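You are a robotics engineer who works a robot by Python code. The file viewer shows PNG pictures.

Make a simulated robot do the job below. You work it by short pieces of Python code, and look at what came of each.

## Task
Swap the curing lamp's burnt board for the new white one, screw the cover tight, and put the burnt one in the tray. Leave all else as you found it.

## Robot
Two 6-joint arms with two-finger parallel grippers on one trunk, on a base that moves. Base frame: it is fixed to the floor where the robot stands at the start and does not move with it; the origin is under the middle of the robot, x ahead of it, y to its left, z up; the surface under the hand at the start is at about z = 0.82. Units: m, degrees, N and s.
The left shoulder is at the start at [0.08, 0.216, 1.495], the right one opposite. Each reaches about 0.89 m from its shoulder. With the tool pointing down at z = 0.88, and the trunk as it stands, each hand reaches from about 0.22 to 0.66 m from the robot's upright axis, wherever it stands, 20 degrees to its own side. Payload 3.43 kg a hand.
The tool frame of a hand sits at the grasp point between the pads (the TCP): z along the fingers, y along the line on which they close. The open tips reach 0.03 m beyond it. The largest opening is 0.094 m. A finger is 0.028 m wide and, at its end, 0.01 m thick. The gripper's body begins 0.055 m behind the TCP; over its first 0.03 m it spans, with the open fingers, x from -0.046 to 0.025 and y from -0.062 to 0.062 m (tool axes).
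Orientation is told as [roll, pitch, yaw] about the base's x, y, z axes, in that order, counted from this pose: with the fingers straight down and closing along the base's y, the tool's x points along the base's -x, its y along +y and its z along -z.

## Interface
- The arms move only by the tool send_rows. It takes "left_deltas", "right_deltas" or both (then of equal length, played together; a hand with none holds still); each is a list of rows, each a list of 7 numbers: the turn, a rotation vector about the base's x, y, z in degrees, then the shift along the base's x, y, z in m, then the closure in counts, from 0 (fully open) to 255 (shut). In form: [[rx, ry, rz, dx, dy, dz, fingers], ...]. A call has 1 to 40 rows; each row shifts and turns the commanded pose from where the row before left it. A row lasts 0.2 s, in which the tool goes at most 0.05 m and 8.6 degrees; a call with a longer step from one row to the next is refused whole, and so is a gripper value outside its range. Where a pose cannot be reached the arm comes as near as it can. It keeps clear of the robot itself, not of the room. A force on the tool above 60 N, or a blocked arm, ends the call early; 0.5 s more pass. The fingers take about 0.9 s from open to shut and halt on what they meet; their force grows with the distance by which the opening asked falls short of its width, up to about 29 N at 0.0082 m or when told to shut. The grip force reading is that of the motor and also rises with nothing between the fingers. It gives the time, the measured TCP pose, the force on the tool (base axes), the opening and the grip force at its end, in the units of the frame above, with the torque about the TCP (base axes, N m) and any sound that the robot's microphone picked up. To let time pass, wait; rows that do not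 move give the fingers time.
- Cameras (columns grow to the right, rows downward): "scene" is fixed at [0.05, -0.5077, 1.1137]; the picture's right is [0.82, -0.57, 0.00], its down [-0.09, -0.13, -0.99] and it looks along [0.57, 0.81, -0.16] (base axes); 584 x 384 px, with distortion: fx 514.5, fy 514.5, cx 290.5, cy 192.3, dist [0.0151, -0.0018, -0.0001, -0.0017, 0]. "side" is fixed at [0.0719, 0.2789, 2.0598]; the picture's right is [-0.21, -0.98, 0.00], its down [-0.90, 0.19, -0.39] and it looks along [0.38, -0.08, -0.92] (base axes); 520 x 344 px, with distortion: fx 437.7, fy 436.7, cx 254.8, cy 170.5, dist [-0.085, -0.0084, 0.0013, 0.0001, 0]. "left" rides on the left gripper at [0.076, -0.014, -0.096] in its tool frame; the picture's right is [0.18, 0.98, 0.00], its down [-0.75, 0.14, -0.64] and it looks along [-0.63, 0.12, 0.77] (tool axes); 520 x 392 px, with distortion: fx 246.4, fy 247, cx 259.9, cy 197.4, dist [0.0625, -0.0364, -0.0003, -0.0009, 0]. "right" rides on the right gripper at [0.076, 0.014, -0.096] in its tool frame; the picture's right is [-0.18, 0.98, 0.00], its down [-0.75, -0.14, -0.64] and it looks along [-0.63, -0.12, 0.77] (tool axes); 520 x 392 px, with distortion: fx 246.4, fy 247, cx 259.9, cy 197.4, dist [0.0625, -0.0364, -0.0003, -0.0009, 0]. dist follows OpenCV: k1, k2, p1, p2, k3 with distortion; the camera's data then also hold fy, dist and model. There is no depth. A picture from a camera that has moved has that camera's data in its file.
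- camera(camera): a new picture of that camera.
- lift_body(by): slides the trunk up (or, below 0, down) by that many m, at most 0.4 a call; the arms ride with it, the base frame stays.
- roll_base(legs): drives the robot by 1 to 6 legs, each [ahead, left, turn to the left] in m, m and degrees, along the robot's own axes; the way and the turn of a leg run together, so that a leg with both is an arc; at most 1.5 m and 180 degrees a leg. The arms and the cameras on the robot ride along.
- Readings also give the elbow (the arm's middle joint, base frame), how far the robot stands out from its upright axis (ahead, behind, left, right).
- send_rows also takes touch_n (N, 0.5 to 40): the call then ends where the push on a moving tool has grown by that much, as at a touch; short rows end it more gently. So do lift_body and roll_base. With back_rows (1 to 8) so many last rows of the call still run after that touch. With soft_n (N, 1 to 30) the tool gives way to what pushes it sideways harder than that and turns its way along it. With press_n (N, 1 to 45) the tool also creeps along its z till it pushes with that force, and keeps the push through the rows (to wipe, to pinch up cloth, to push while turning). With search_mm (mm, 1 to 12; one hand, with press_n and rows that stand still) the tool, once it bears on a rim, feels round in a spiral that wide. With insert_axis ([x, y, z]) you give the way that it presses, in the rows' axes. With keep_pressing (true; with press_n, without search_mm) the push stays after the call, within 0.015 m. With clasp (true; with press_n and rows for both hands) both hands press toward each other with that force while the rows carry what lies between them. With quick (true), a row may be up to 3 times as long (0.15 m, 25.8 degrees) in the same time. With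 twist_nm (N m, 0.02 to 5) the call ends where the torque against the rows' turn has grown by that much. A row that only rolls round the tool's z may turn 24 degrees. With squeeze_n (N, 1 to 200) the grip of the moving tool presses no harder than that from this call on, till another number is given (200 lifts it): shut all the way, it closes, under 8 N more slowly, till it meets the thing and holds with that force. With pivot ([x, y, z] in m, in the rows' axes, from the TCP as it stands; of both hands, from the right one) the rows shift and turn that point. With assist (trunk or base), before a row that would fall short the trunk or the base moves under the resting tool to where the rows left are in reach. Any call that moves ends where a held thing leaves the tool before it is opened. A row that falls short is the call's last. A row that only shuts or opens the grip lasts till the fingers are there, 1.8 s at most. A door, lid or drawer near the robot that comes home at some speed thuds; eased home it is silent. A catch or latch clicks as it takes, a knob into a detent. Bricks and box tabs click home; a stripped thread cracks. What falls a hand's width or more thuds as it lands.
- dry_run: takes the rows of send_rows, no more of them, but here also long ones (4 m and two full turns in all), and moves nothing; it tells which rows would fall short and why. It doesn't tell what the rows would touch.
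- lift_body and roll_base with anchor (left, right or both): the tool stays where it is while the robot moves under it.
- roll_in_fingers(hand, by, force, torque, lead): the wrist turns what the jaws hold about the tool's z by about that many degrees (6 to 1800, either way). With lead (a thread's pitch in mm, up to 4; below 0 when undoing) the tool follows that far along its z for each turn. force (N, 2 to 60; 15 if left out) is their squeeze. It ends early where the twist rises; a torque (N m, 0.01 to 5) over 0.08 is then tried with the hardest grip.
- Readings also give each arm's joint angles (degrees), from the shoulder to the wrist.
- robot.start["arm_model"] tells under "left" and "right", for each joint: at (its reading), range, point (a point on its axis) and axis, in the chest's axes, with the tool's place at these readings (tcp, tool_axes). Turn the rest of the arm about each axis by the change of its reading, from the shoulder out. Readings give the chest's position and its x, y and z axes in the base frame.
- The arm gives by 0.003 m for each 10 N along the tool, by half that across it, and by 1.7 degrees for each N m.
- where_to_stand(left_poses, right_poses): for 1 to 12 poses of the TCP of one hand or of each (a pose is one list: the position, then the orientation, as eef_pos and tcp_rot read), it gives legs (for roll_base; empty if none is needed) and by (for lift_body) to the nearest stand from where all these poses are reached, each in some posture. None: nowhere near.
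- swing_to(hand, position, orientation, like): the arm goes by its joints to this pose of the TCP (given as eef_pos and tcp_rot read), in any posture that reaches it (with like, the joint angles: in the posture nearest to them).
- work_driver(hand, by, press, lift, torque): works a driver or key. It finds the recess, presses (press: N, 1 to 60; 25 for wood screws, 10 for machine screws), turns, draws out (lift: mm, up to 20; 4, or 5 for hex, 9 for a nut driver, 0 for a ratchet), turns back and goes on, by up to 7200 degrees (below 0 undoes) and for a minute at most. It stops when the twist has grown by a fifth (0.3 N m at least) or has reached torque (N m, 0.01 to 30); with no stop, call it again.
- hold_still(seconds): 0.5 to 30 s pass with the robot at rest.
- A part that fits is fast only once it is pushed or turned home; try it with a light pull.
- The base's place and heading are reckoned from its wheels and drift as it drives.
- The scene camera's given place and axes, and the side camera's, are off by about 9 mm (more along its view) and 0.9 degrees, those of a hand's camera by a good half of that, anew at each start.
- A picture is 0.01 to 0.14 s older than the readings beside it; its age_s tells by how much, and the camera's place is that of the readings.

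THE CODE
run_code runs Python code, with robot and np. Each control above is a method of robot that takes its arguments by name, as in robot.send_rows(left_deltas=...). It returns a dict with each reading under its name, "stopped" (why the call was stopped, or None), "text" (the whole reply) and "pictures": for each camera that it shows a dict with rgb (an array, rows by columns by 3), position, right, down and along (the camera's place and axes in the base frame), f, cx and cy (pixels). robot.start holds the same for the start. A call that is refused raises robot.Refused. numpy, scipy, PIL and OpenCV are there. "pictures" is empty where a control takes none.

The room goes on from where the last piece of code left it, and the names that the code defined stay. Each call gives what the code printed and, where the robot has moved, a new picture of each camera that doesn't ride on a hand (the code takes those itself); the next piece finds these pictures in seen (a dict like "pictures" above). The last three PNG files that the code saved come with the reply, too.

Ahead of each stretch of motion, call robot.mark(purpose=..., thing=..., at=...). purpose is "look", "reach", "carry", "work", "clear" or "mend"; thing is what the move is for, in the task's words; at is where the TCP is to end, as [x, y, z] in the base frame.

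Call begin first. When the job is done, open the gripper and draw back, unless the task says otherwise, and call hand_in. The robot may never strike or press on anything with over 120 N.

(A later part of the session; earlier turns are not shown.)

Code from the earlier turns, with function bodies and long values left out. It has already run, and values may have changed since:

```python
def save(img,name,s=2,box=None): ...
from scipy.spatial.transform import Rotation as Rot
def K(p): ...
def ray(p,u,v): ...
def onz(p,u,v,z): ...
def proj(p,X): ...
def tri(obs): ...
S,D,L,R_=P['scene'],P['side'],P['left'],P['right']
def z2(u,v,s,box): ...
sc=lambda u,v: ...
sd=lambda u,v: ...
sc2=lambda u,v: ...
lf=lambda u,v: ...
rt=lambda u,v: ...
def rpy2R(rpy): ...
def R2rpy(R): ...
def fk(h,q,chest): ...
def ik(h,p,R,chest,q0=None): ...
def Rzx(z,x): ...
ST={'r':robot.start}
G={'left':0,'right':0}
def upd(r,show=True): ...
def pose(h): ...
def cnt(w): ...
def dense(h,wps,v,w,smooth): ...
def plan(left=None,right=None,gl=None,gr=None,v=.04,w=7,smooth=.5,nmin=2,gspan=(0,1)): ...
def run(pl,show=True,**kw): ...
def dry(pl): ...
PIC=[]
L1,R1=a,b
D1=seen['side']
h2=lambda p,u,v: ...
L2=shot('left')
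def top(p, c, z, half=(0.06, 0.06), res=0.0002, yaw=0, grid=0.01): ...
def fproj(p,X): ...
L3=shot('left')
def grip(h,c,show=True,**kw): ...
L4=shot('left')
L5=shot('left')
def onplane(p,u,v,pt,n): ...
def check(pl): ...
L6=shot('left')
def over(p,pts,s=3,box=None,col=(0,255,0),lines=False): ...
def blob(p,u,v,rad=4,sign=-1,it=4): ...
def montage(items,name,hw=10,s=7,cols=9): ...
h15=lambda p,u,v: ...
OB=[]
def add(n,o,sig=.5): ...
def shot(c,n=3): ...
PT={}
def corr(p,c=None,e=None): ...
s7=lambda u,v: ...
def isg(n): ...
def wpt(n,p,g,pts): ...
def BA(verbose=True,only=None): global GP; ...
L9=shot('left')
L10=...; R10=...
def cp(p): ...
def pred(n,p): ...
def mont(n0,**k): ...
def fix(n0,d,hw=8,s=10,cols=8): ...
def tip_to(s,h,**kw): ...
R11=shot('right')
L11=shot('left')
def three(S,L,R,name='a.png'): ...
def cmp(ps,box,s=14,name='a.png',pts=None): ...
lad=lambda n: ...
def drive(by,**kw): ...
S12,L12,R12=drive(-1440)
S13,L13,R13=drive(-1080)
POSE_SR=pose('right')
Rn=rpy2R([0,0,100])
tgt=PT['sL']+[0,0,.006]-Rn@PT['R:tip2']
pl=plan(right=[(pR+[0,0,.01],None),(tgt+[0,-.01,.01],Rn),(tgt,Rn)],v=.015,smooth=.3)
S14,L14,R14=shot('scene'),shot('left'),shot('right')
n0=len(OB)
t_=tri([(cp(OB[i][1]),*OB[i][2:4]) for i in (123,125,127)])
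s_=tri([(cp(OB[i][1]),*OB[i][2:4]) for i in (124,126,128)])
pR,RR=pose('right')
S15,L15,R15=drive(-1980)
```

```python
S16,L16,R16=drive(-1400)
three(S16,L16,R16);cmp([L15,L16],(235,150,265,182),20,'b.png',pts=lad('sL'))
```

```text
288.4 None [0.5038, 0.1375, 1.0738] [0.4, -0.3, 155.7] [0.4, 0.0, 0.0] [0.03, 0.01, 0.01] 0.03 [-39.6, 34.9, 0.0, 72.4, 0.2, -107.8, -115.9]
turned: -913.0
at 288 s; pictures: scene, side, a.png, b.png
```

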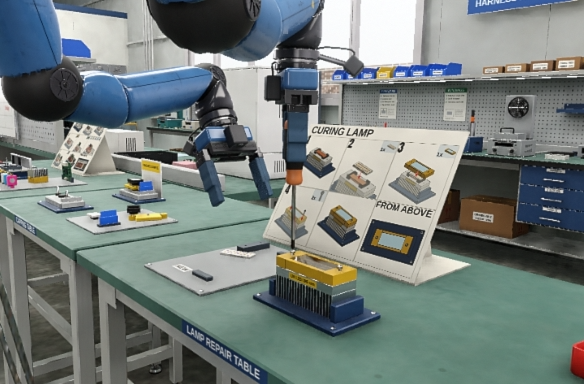

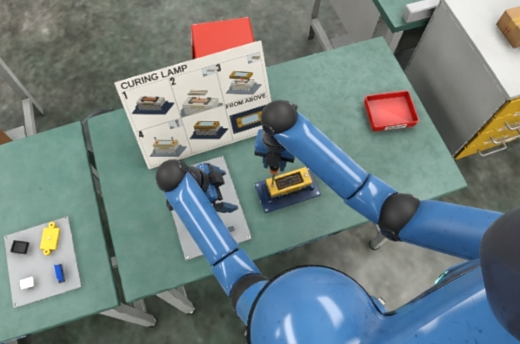

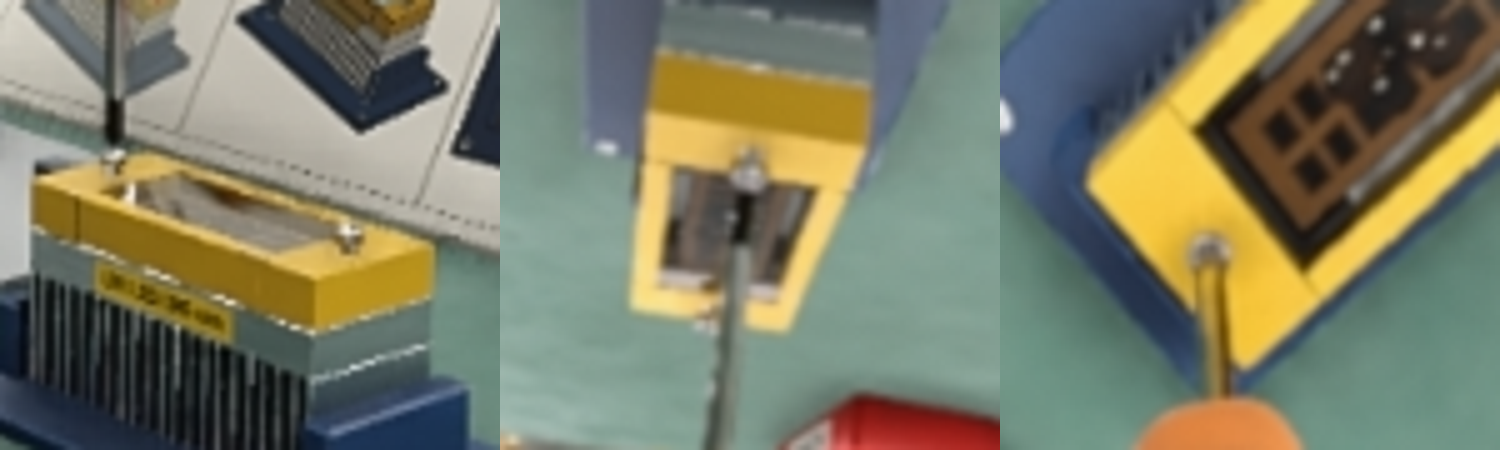

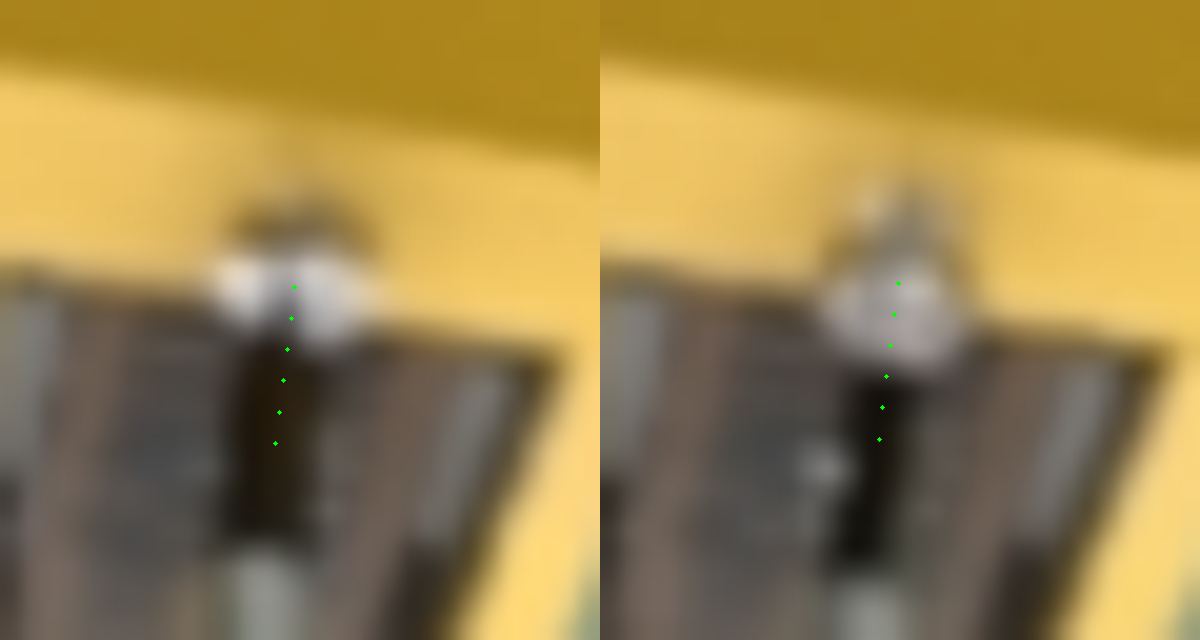

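```python
S17,L17,R17=drive(-540)
three(S17,L17,R17);cmp([L16,L17],(235,150,265,182),20,'b.png',pts=lad('sL'))
LC=(PT['sL']+PT['sR'])/2;v_=PT['sL']-PT['sR'];LYAW=np.degrees(np.arctan2(-v_[0],v_[1]));print(LC,LYAW)
save(np.vstack([top(cp(p),LC,.8948,(.035,.08),res=.000125,yaw=LYAW) for p in (R10,R14)]),'c.png',1)
```

```text
306.5 it comes no further out [0.5034, 0.1349, 1.0738] [-0.1, -0.6, 147.8] [0.0, -0.5, -1.3] [-0.01, 0.02, -0.02] 0.03 [-39.4, 34.4, 0.0, 73.4, 0.6, -107.8, -108.2]
turned: -365.0
stopped: it comes no further out

[0.5104 0.0836 0.8976] 7.039915084305355
at 307 s; pictures: scene, side, a.png, b.png, c.png
```

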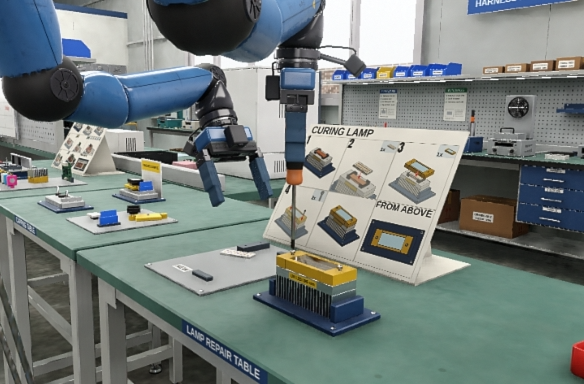

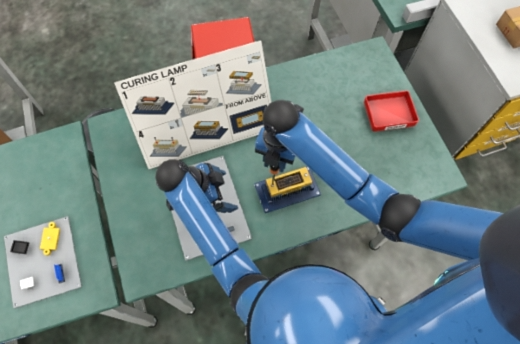

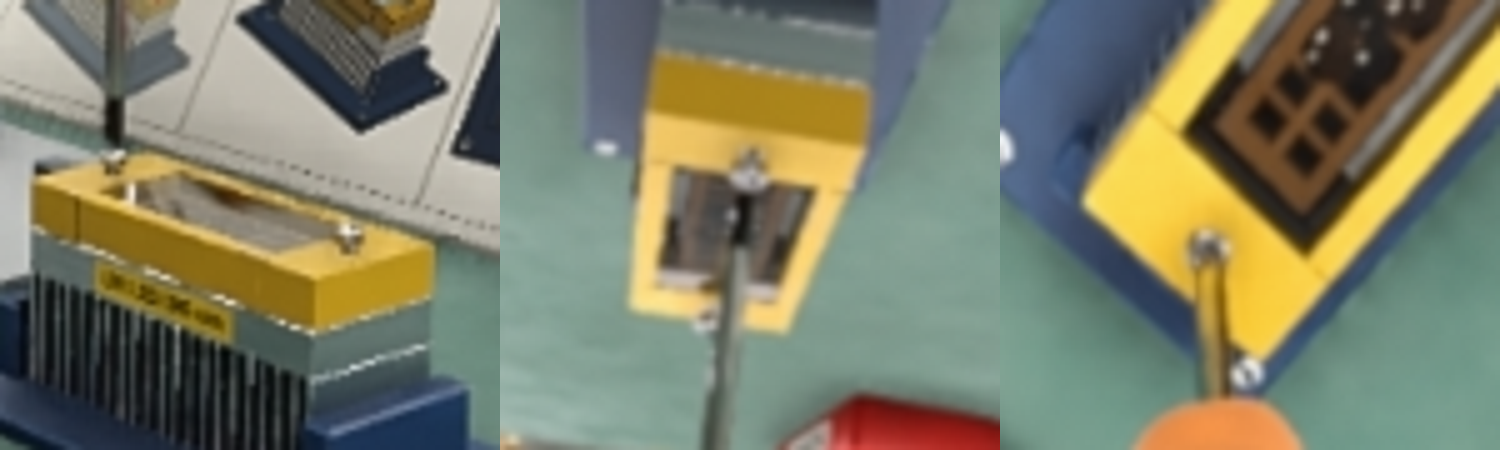

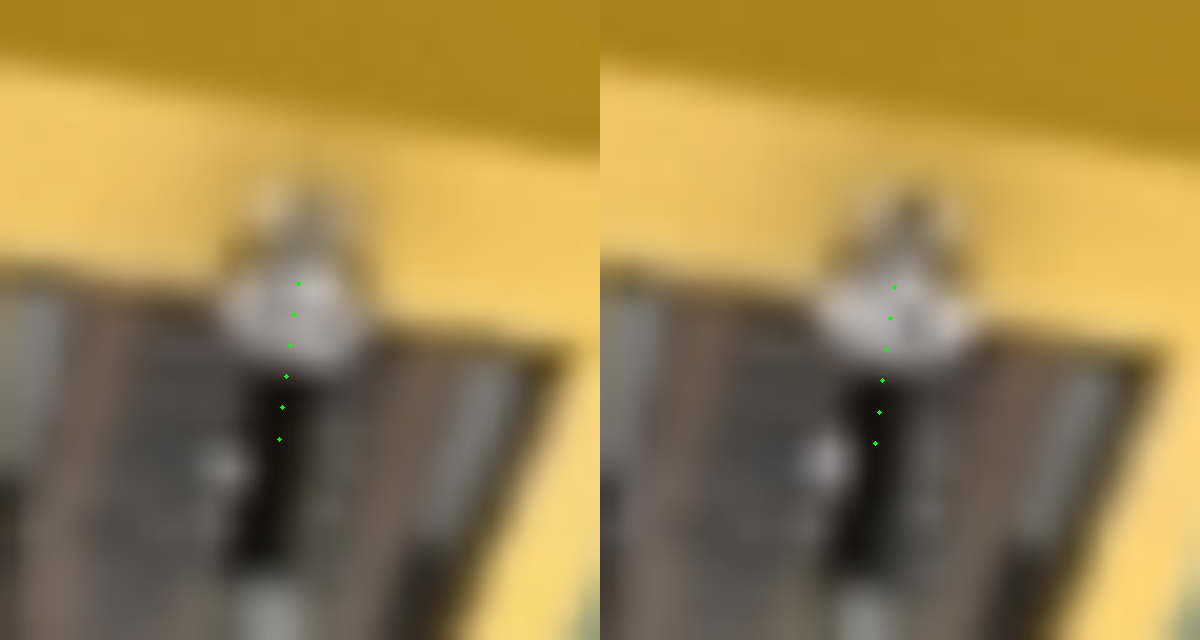

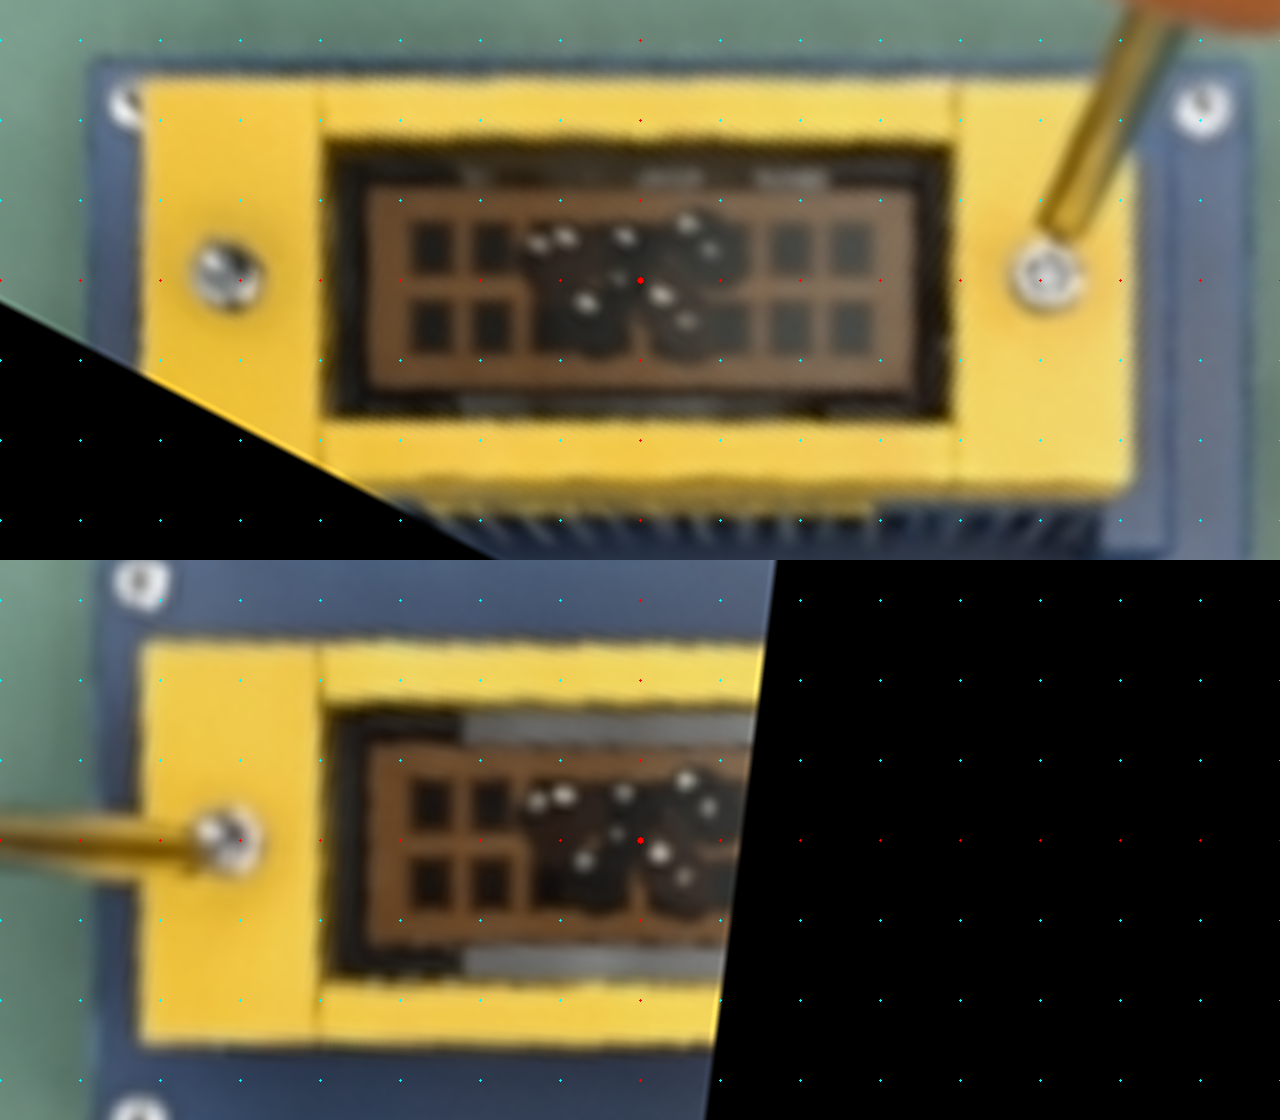

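```python
POSE_SL=pose('right')
save(top(cp(D1),(.5,.15),.824,(.2,.33),res=.0005,grid=.05),'a.png',1)
save(top(cp(L),(.54,.37),.829,(.06,.07),res=.000125,grid=.01),'b.png',1)
LE=np.array([np.cos(np.radians(LYAW)),np.sin(np.radians(LYAW)),0]);LY=np.array([-LE[1],LE[0],0])
def lp(x,y,z): return np.array([LC[0],LC[1],z])+x*LE+y*LY
cmp([S17],(270,240,365,305),14,'c.png',pts=[lp(x,y,z) for x,y in((-.025,-.062),(.025,-.062),(-.025,.062)) for z in(.895,.885,.88,.87)])
```

```text
at 307 s; pictures: a.png, b.png, c.png
```

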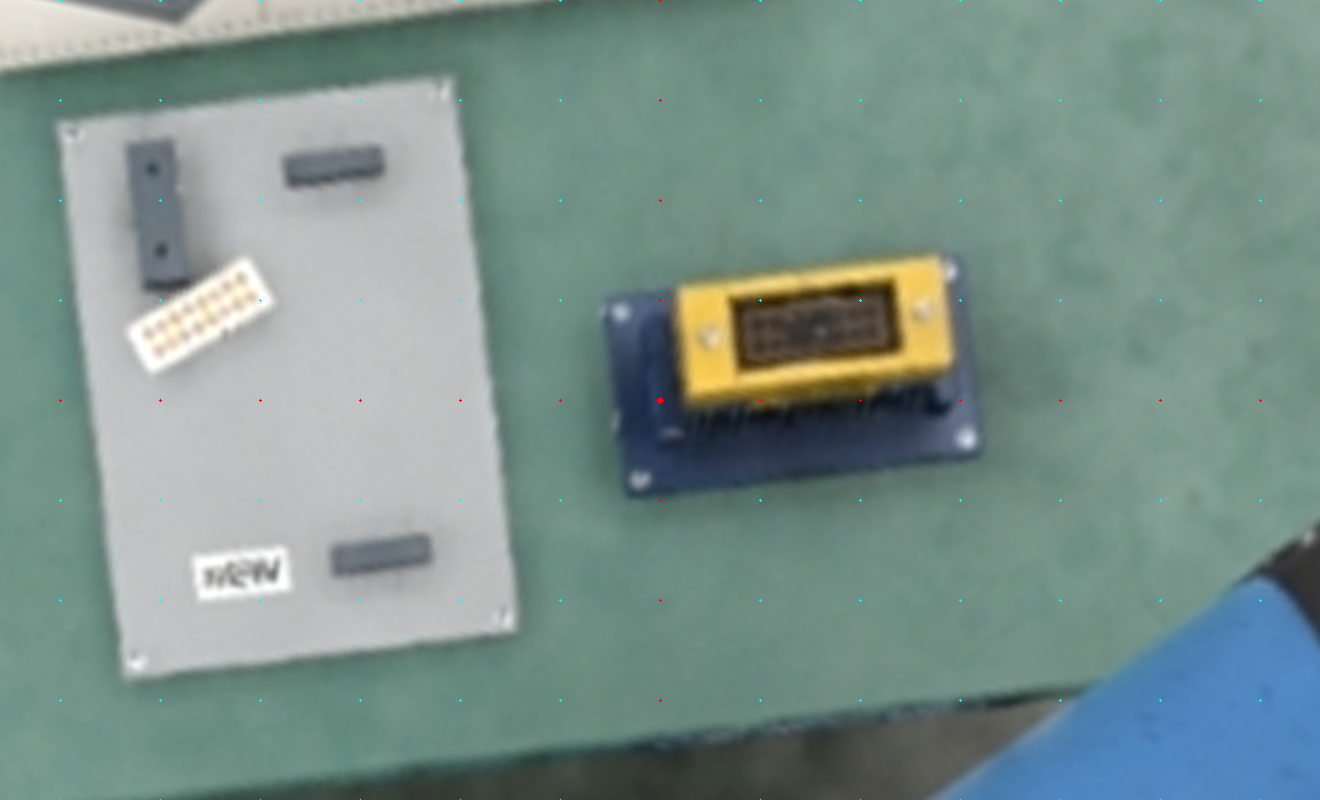

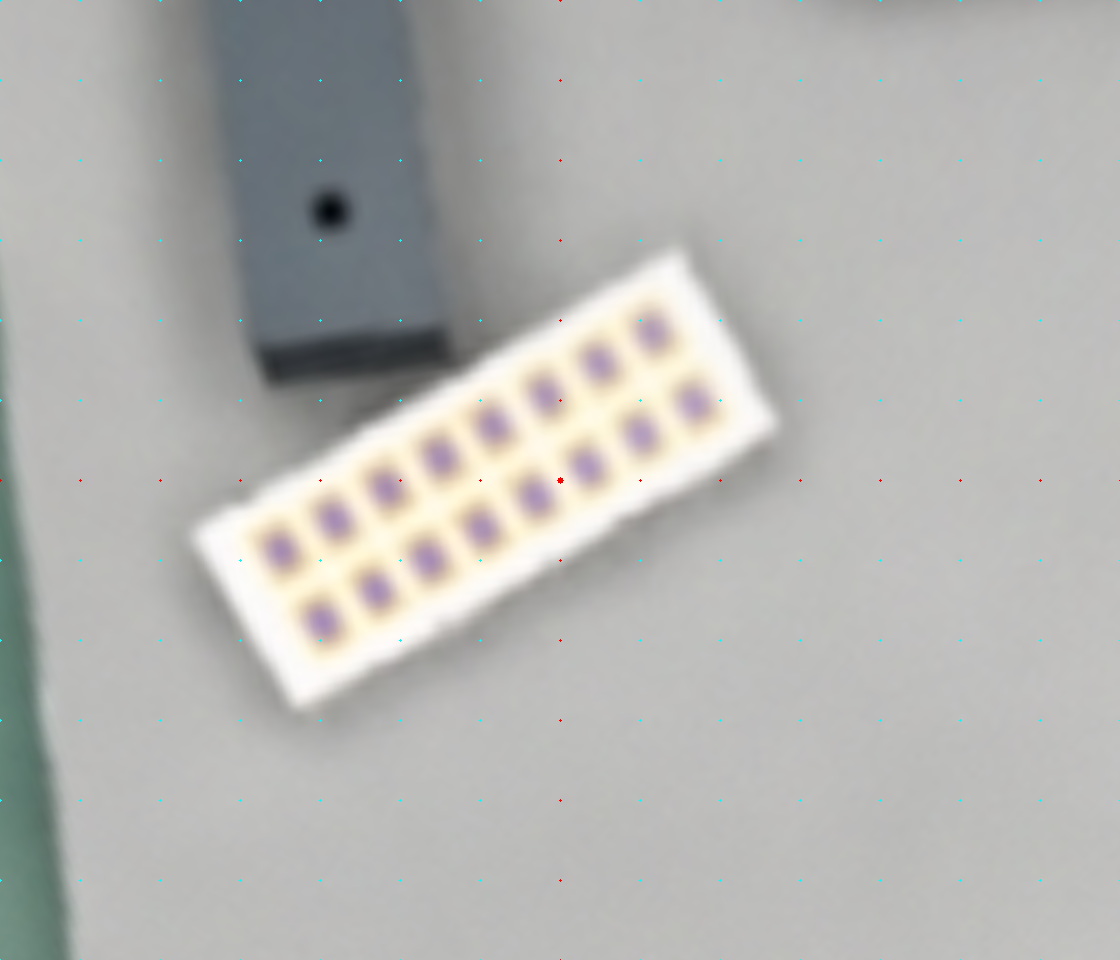

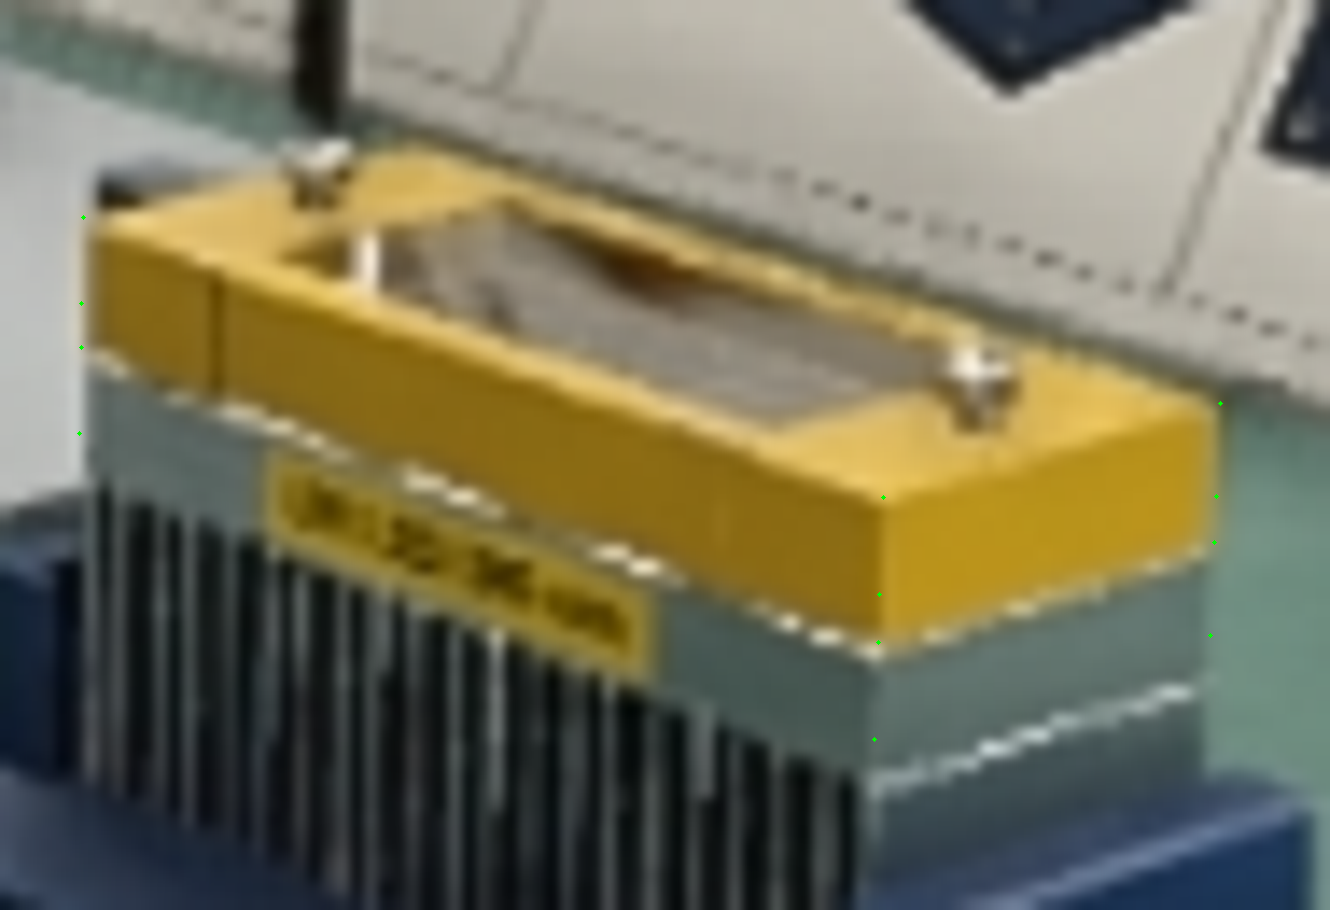

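```python
pR,RR=pose('right');RPARK=(np.array([.565,-.23,1.07]),[0,0,108])
YL=LYAW-90
pl=plan(left=[(lp(0,.04,.975),[0,-4,YL]),(lp(0,0,.955),[0,0,YL])],right=[(pR+[.002,-.003,.02],None),([.545,.0,1.088],[0,0,135]),RPARK],gl=cnt(.07),v=.035,smooth=.25);check(pl);d=robot.dry_run(**pl);print(d['text'],np.array(pl['right_deltas'])[:3,3:6])
if 'would fall short' not in d['text']:
    robot.mark(purpose='reach',thing='cover',at=list(lp(0,0,.913)))
    r=run(pl);L18=shot('left');save(L18['rgb'],'l.png');save(top(cp(L18),LC,.8942,(.035,.08),res=.000125,yaw=LYAW),'c.png',1)
```

```text
left [(-105.7, 0.0), (-105.0, 0.0), (-104.0, 0.0), (-103.1, 0.0), (-102.3, 0.0), (-101.7, 0.0), (-101.3, 0.0), (-101.0, 0.0), (-100.9, 0.0), (-100.8, 0.0), (-100.1, 0.0), (-98.8, 0.0), (-98.0, 0.0), (-97.6, 0.0)] [-17.1  15.1   0.   82.4   0.  -97.6 -65.8]
right [(-109.4, 0.0), (-111.4, 0.0), (-112.6, 0.0), (-113.5, 0.0), (-114.0, 0.0), (-114.5, 0.0), (-115.0, 0.0003), (-115.0, 0.0017), (-115.0, 0.0023), (-115.0, 0.0021), (-115.0, 0.0012), (-114.9, 0.0), (-114.4, 0.0), (-114.2, 0.0)] [   1.8   23.8    0.    90.4    0.  -114.2 -109.7]
every row is in reach [[ 0.0012 -0.0021  0.01  ]
 [ 0.0044 -0.0128  0.0091]
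 [ 0.0093 -0.0308 -0.001 ]]
t 309.8 stopped None
left [0.5095, 0.084, 0.9559] [0.0, 0.0, -82.8] F [-0.3, 0.9, 0.7] T [-0.03, -0.01, -0.01] w 0.0717 0.0 q [-16.9, 15.1, 0.0, 82.7, 0.1, -97.8, -65.8]
right [0.5663, -0.2308, 1.069] [0.4, -0.1, 107.4] F [0.3, 0.2, -0.9] T [0.0, 0.04, 0.01] w 0.03 29.3 q [1.7, 24.0, 0.0, 90.0, -0.1, -114.3, -109.2]
{"left joints allow a turn about the tool's z of": [100.0, -230.0], "right joints allow a turn about the tool's z of": [280.0, -60.0]}
at 310 s; pictures: scene, side, l.png, c.png
```

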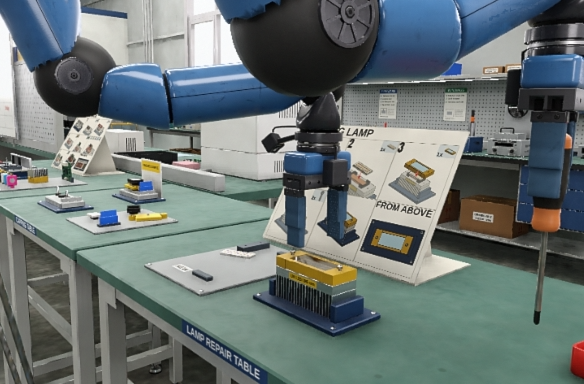

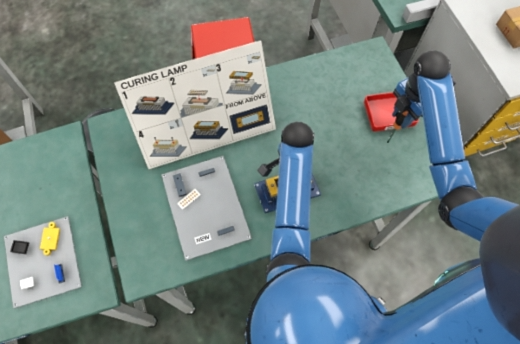

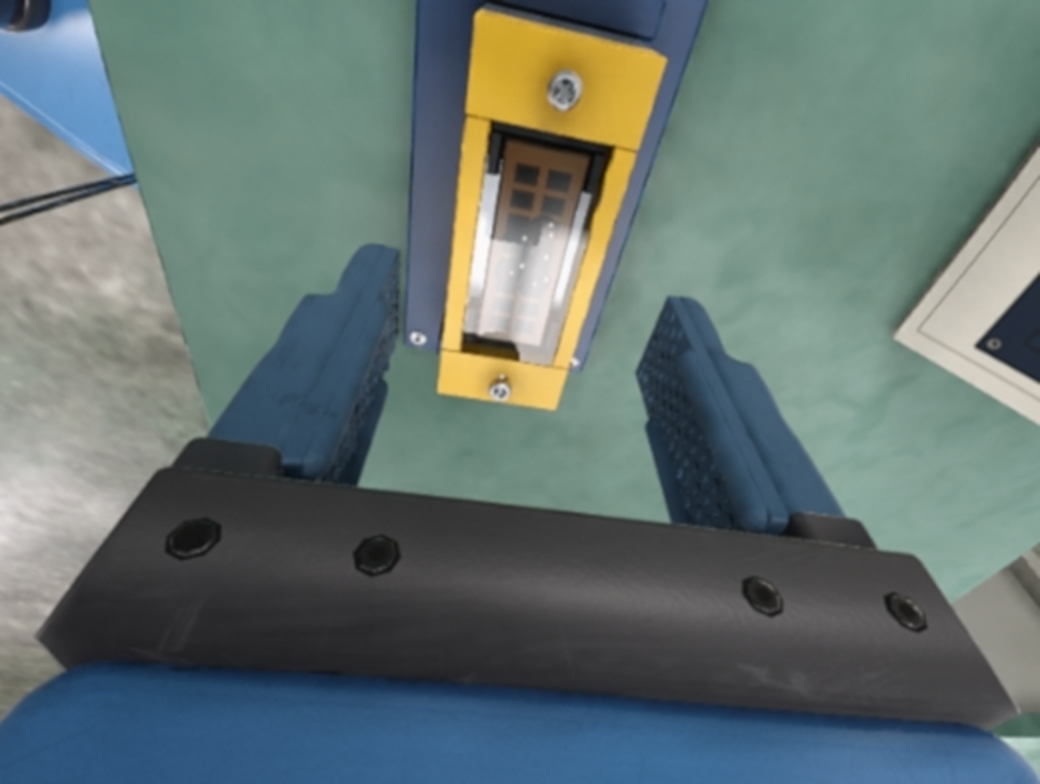

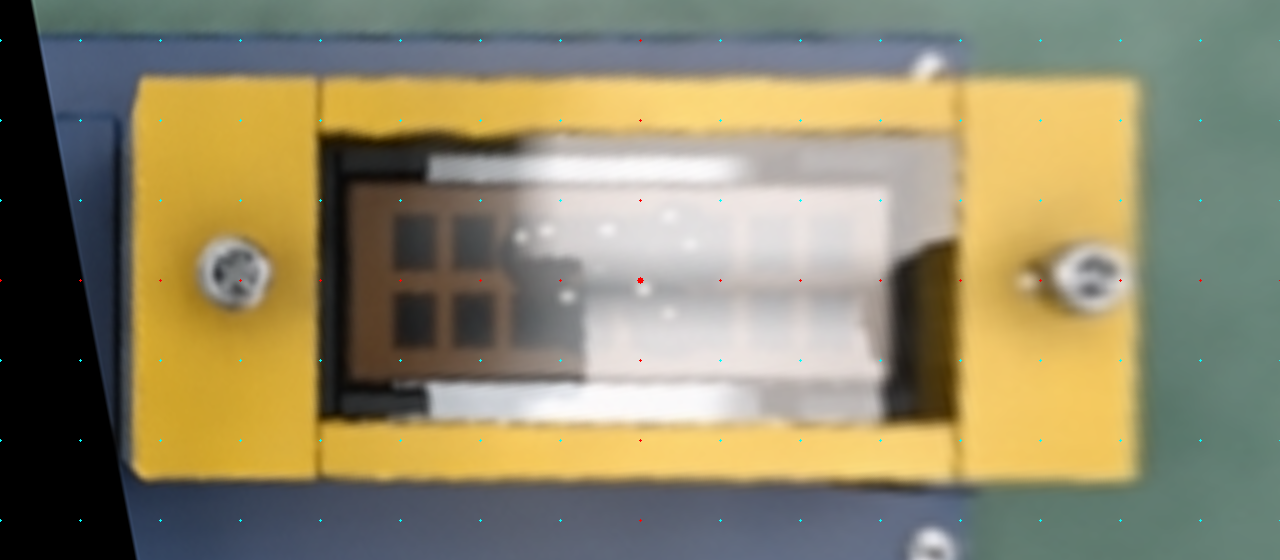

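```python
def inl(p): d=np.array(p)-LC;return np.array([d@LE,d@LY,p[2]])
def rep(h='left'):
    r=ST['r'];print(r['t'],r['stopped'],'lampframe',inl(r[h+'_eef_pos']),r[h+'_eef_pos'],r[h+'_tcp_rot'],'F',r[h+'_force'],r.get(h+'_mean force'),'T',r[h+'_torque'],'w',r[h+'_width'],r[h+'_gripper_force'],[ (k,v) for k,v in r.items() if 'sound' in k or 'heard' in k])
robot.mark(purpose='reach',thing='cover',at=list(lp(0,0,.913)))
run(plan(left=[(lp(0,0,.913),[0,0,YL])],gl=cnt(.062),v=.015),False);rep()
L19=shot('left')
grip('left',255,False,squeeze_n=15);rep()
L20=shot('left');S20=shot('scene')
save(np.vstack([top(cp(p),LC,.8942,(.035,.08),res=.000125,yaw=LYAW) for p in (L19,L20)]),'c.png',1);cmp([S20],(265,215,365,305),10)
```

```text
311.2 None lampframe [ 0.0005 -0.0009  0.9123] [0.511, 0.0828, 0.9123] [0.0, 0.2, -83.1] F [0.7, -0.6, -0.3] None T [0.01, -0.02, -0.02] w 0.0618 0.0 []
312.6 None lampframe [0.0008 0.0014 0.9124] [0.5111, 0.0851, 0.9124] [0.1, 0.2, -83.2] F [-1.2, 0.5, 1.3] [-0.48, 0.12, 0.39] T [-0.05, -0.03, -0.02] w 0.0498 14.4 []
at 313 s; pictures: scene, side, c.png, a.png
```

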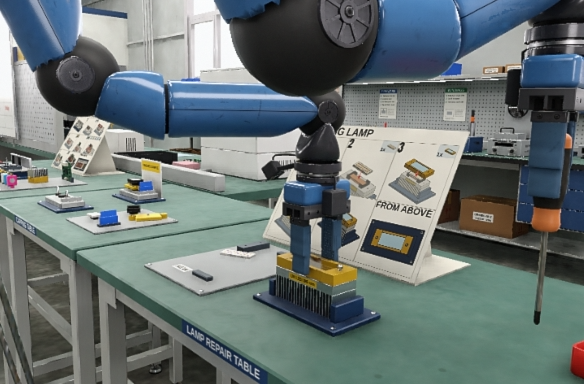

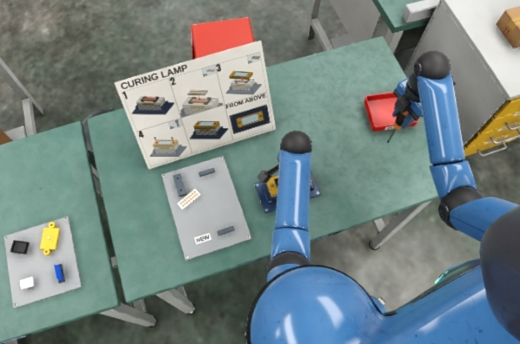

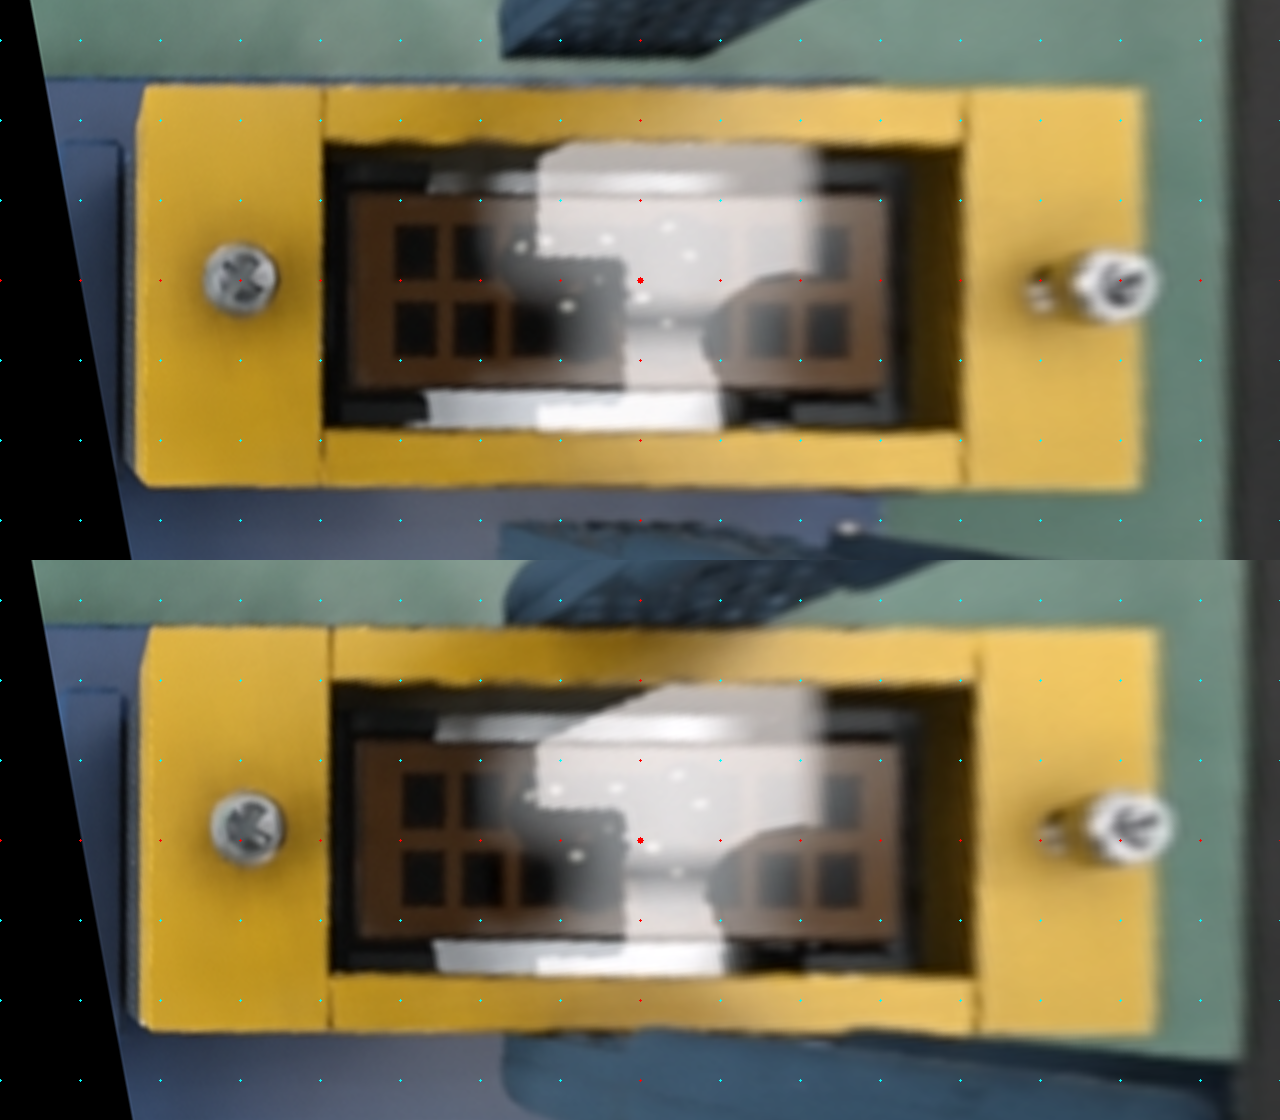

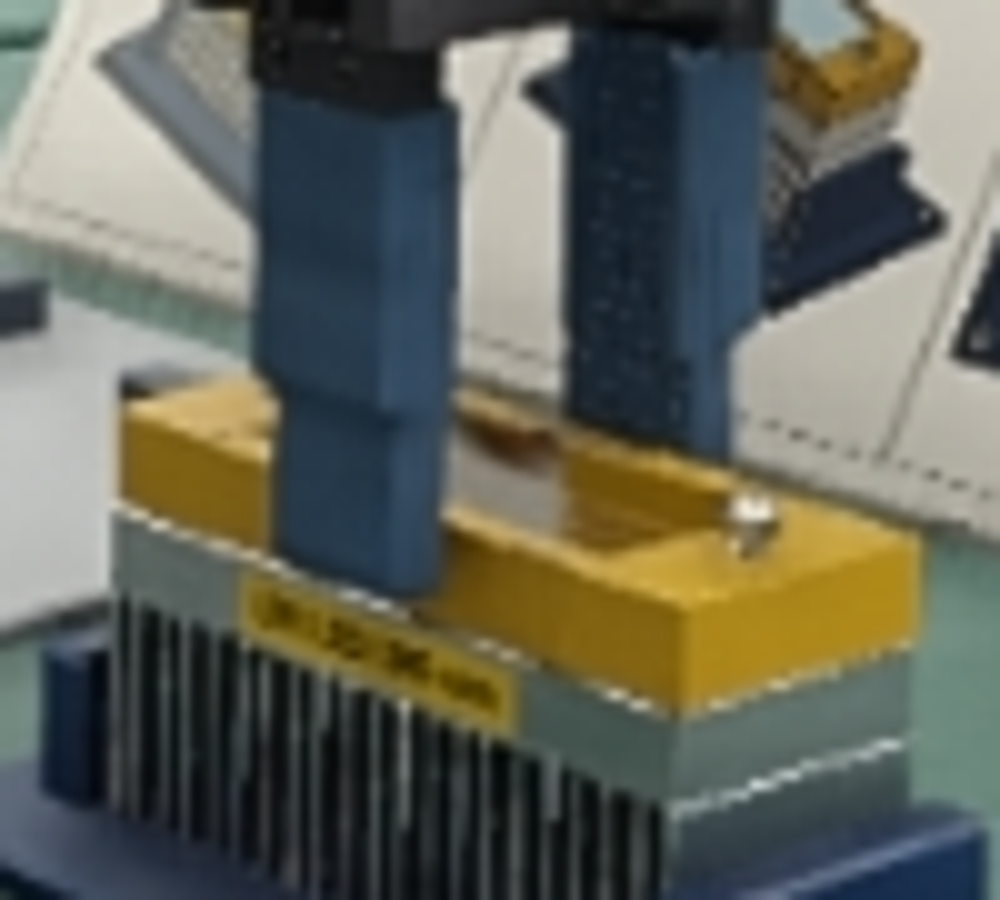

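```python
rr=robot.camera(camera='left');print({k:v for k,v in rr.items() if k!='pictures'})
for p in (L,L1,L2,L3,L4,L5,L6,L9,L10,L11,L12,L13,L14,L15,L16,L17,L18,L19,L20):
    t,R=p['poses']['left'];print(t,p['position'],R.T@(p['position']-t),R.T@p['along'])
save(np.hstack([L19['rgb'][:260,170:370],L20['rgb'][:260,170:370],np.clip(128+2*(L20['rgb'].astype(int)-L19['rgb']),0,255)[:260,170:370]]),'a.png',2.5)
```

```text
{'stopped': None, 'text': 'taken', 'taken': ''}
[0.503  0.3764 0.9957] [0.428  0.3602 1.0922] [ 0.075  -0.0164 -0.0965] [-0.6303  0.1196  0.7671]
[ 0.4416 -0.2815  1.1   ] [ 0.4165 -0.2084  1.1958] [ 0.0761 -0.0144 -0.0957] [-0.6318  0.117   0.7662]
[ 0.4405 -0.2802  0.9352] [ 0.416  -0.2066  1.032 ] [ 0.0762 -0.0131 -0.097 ] [-0.6307  0.1158  0.7673]
[ 0.4467 -0.2855  0.8539] [ 0.4214 -0.2128  0.9508] [ 0.076  -0.0142 -0.0966] [-0.6311  0.1199  0.7664]
[ 0.4456 -0.2854  0.855 ] [ 0.4217 -0.2137  0.9509] [ 0.0748 -0.013  -0.0957] [-0.6321  0.1201  0.7656]
[ 0.4473 -0.2859  1.0179] [ 0.421  -0.2149  1.1146] [ 0.0745 -0.0155 -0.0964] [-0.63    0.1185  0.7674]
[ 0.5192 -0.1206  0.9971] [0.5274 0.002  1.0101] [ 0.0771 -0.0122 -0.0958] [-0.6304  0.1173  0.7673]
[0.5093 0.0223 1.0276] [0.5022 0.1424 1.0519] [ 0.0752 -0.014  -0.096 ] [-0.6292  0.1193  0.7681]
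[0.4864 0.2795 0.9856] [0.4575 0.391  1.0318] [ 0.0756 -0.0149 -0.0973] [-0.631   0.1186  0.7667]
[0.4868 0.2793 0.9857] [0.4578 0.3907 1.0321] [ 0.0755 -0.015  -0.0974] [-0.63    0.1189  0.7674]
[0.4868 0.2793 0.9857] [0.4579 0.3908 1.0321] [ 0.0755 -0.0149 -0.0974] [-0.63    0.1189  0.7674]
[0.4858 0.2783 0.9862] [0.4575 0.3898 1.0309] [ 0.0763 -0.0143 -0.0959] [-0.6304  0.1201  0.7669]
[0.4858 0.2783 0.986 ] [0.4575 0.3898 1.0308] [ 0.0763 -0.0143 -0.096 ] [-0.6303  0.1201  0.7669]
[0.486  0.2782 0.986 ] [0.4576 0.3897 1.0308] [ 0.0763 -0.0144 -0.096 ] [-0.6303  0.12    0.7669]
[0.4857 0.2781 0.9863] [0.4574 0.3896 1.0311] [ 0.0763 -0.0143 -0.096 ] [-0.6303  0.1202  0.767 ]
[0.486  0.2783 0.9861] [0.4576 0.3897 1.0308] [ 0.0763 -0.0144 -0.0959] [-0.6303  0.1201  0.7669]
[0.5095 0.084  0.9559] [0.487  0.1579 1.0521] [ 0.0761 -0.0131 -0.0962] [-0.6327  0.1199  0.765 ]
[0.511  0.0828 0.9123] [0.4872 0.1559 1.0091] [ 0.0758 -0.0148 -0.0965] [-0.6308  0.117   0.767 ]
[0.5111 0.0851 0.9124] [0.4879 0.1564 1.0104] [ 0.0739 -0.0144 -0.0978] [-0.6327  0.1198  0.7651]
at 313 s; pictures: a.png
```

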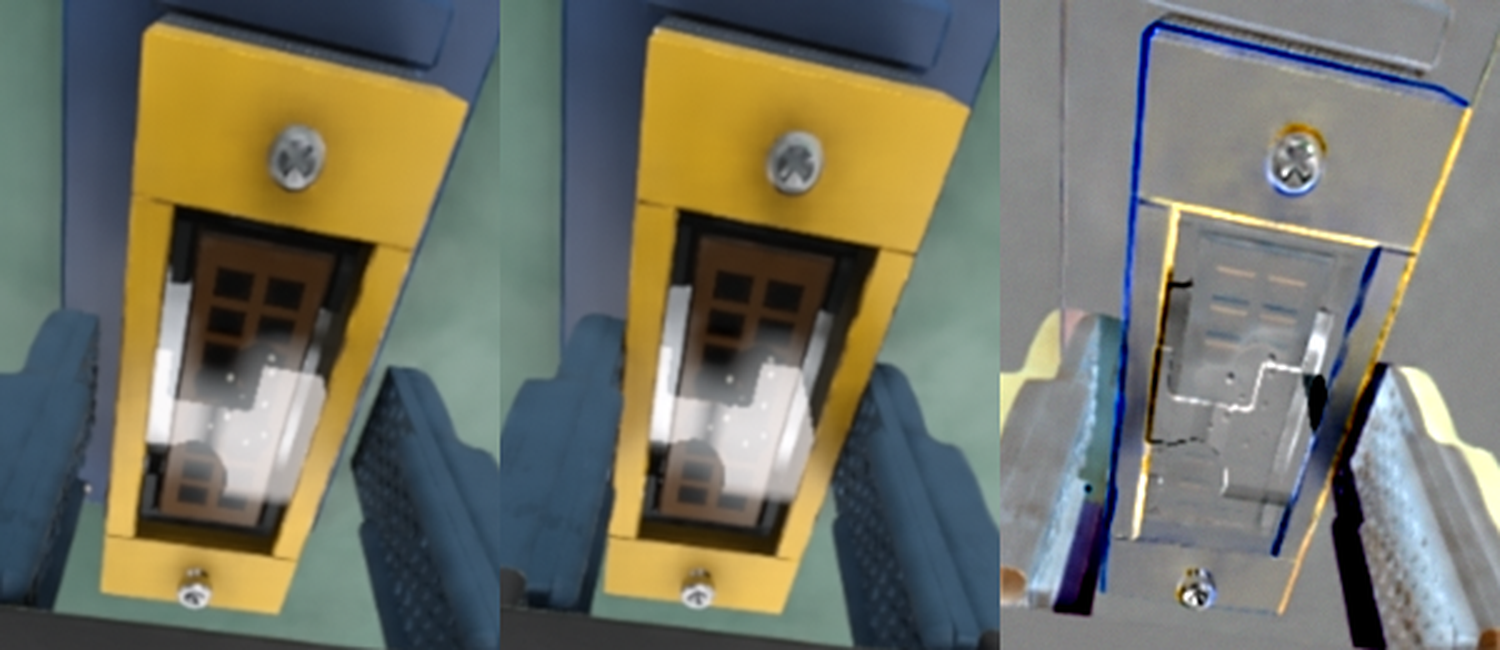

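```python
MOUNT={}
for h in('left','right'):
    ps=[p for p in PIC if p['cam']==h]
    MOUNT[h]=(np.array([.076,-.014 if h=='left' else .014,-.096]),Rot.from_matrix([p['poses'][h][1].T@np.stack([p['right'],p['down'],p['along']],1) for p in ps]).mean().as_matrix())
def raw(h): r=ST['r'];return np.array(r[h+'_eef_pos']),rpy2R(r[h+'_tcp_rot'])
def meas(h):
    p=robot.camera(camera=h)['pictures'][h];t,R=raw(h)
    R2=np.stack([p['right'],p['down'],p['along']],1)@MOUNT[h][1].T;Rm=Rot.from_matrix([R,R2]).mean().as_matrix()
    return (t+p['position']-Rm@MOUNT[h][0])/2,Rm
EST={h:meas(h) for h in('left','right')}
def pose(h): return EST[h][0].copy(),EST[h][1].copy()
_upd=upd
def upd(r,show=True):
    _upd(r,show)
    for h in EST: EST[h]=meas(h)
    return r
def run(pl,show=False,**kw):
    old={h:pose(h) for h in EST}
    r=robot.send_rows(**pl,**kw)
    for k in pl: G[k.split('_')[0]]=pl[k][-1][6]
    upd(r,show)
    if r['stopped'] is None and not({'press_n','soft_n','pivot'}&set(kw)):
        for h in EST:
            p,R=old[h]
            for w in pl.get(h+'_deltas',[]): p=p+w[3:6];R=Rot.from_rotvec(w[:3],degrees=True).as_matrix()@R
            if np.linalg.norm(p-EST[h][0])<.003:
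                k=.45 if np.linalg.norm(p-old[h][0])<.06 else .65
                EST[h]=(p+k*(EST[h][0]-p),Rot.from_matrix([R,EST[h][1]]).mean(weights=[1-k,k]).as_matrix())
    return r
def shot(c,n=3):
    ps=[robot.camera(camera=c)['pictures'][c] for _ in range(n)];p=ps[-1];p['cam']=c
    p['rgb']=np.round(np.mean([q['rgb'] for q in ps],0)).astype(np.uint8)
    p['poses']={h:pose(h) for h in ('left','right')};p['w']={h:ST['r'][h+'_width'] for h in ('left','right')}
    if c in EST:
        t,R=pose(c);p['position']=t+R@MOUNT[c][0];p['right'],p['down'],p['along']=(R@MOUNT[c][1]).T
    PIC.append(p);return p
def rep(h='left'):
    r=ST['r'];p,R=pose(h);print(r['t'],r['stopped'],'lampframe',inl(p),p,R2rpy(R).round(2),'F',r[h+'_force'],r.get(h+'_mean force'),'T',r[h+'_torque'],'w',r[h+'_width'],r[h+'_gripper_force'],r['text'].split('chest axes')[1].split('\n')[1:])
COV_POSE=pose('left');rep()
robot.mark(purpose='carry',thing='cover',at=[.398,.10,.853])
run(plan(left=[(COV_POSE[0]+[0,0,.028],None)],v=.007),touch_n=8);rep()
L21=shot('left');S21=shot('scene');cmp([S21],(265,205,365,295),10);save(L21['rgb'],'l.png')
```

```text
312.6 None lampframe [0.0006 0.0003 0.9133] [0.511  0.084  0.9133] [  0.14   0.13 -83.21] F [-1.2, 0.5, 1.3] [-0.48, 0.12, 0.39] T [-0.05, -0.03, -0.02] w 0.0498 14.4 []
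314.3 None lampframe [0.0009 0.0002 0.9409] [0.5113 0.0839 0.9409] [  0.1    0.12 -83.2 ] F [0.6, -0.3, -1.8] None T [0.01, -0.01, -0.01] w 0.0498 14.9 []
at 314 s; pictures: scene, side, a.png, l.png
```

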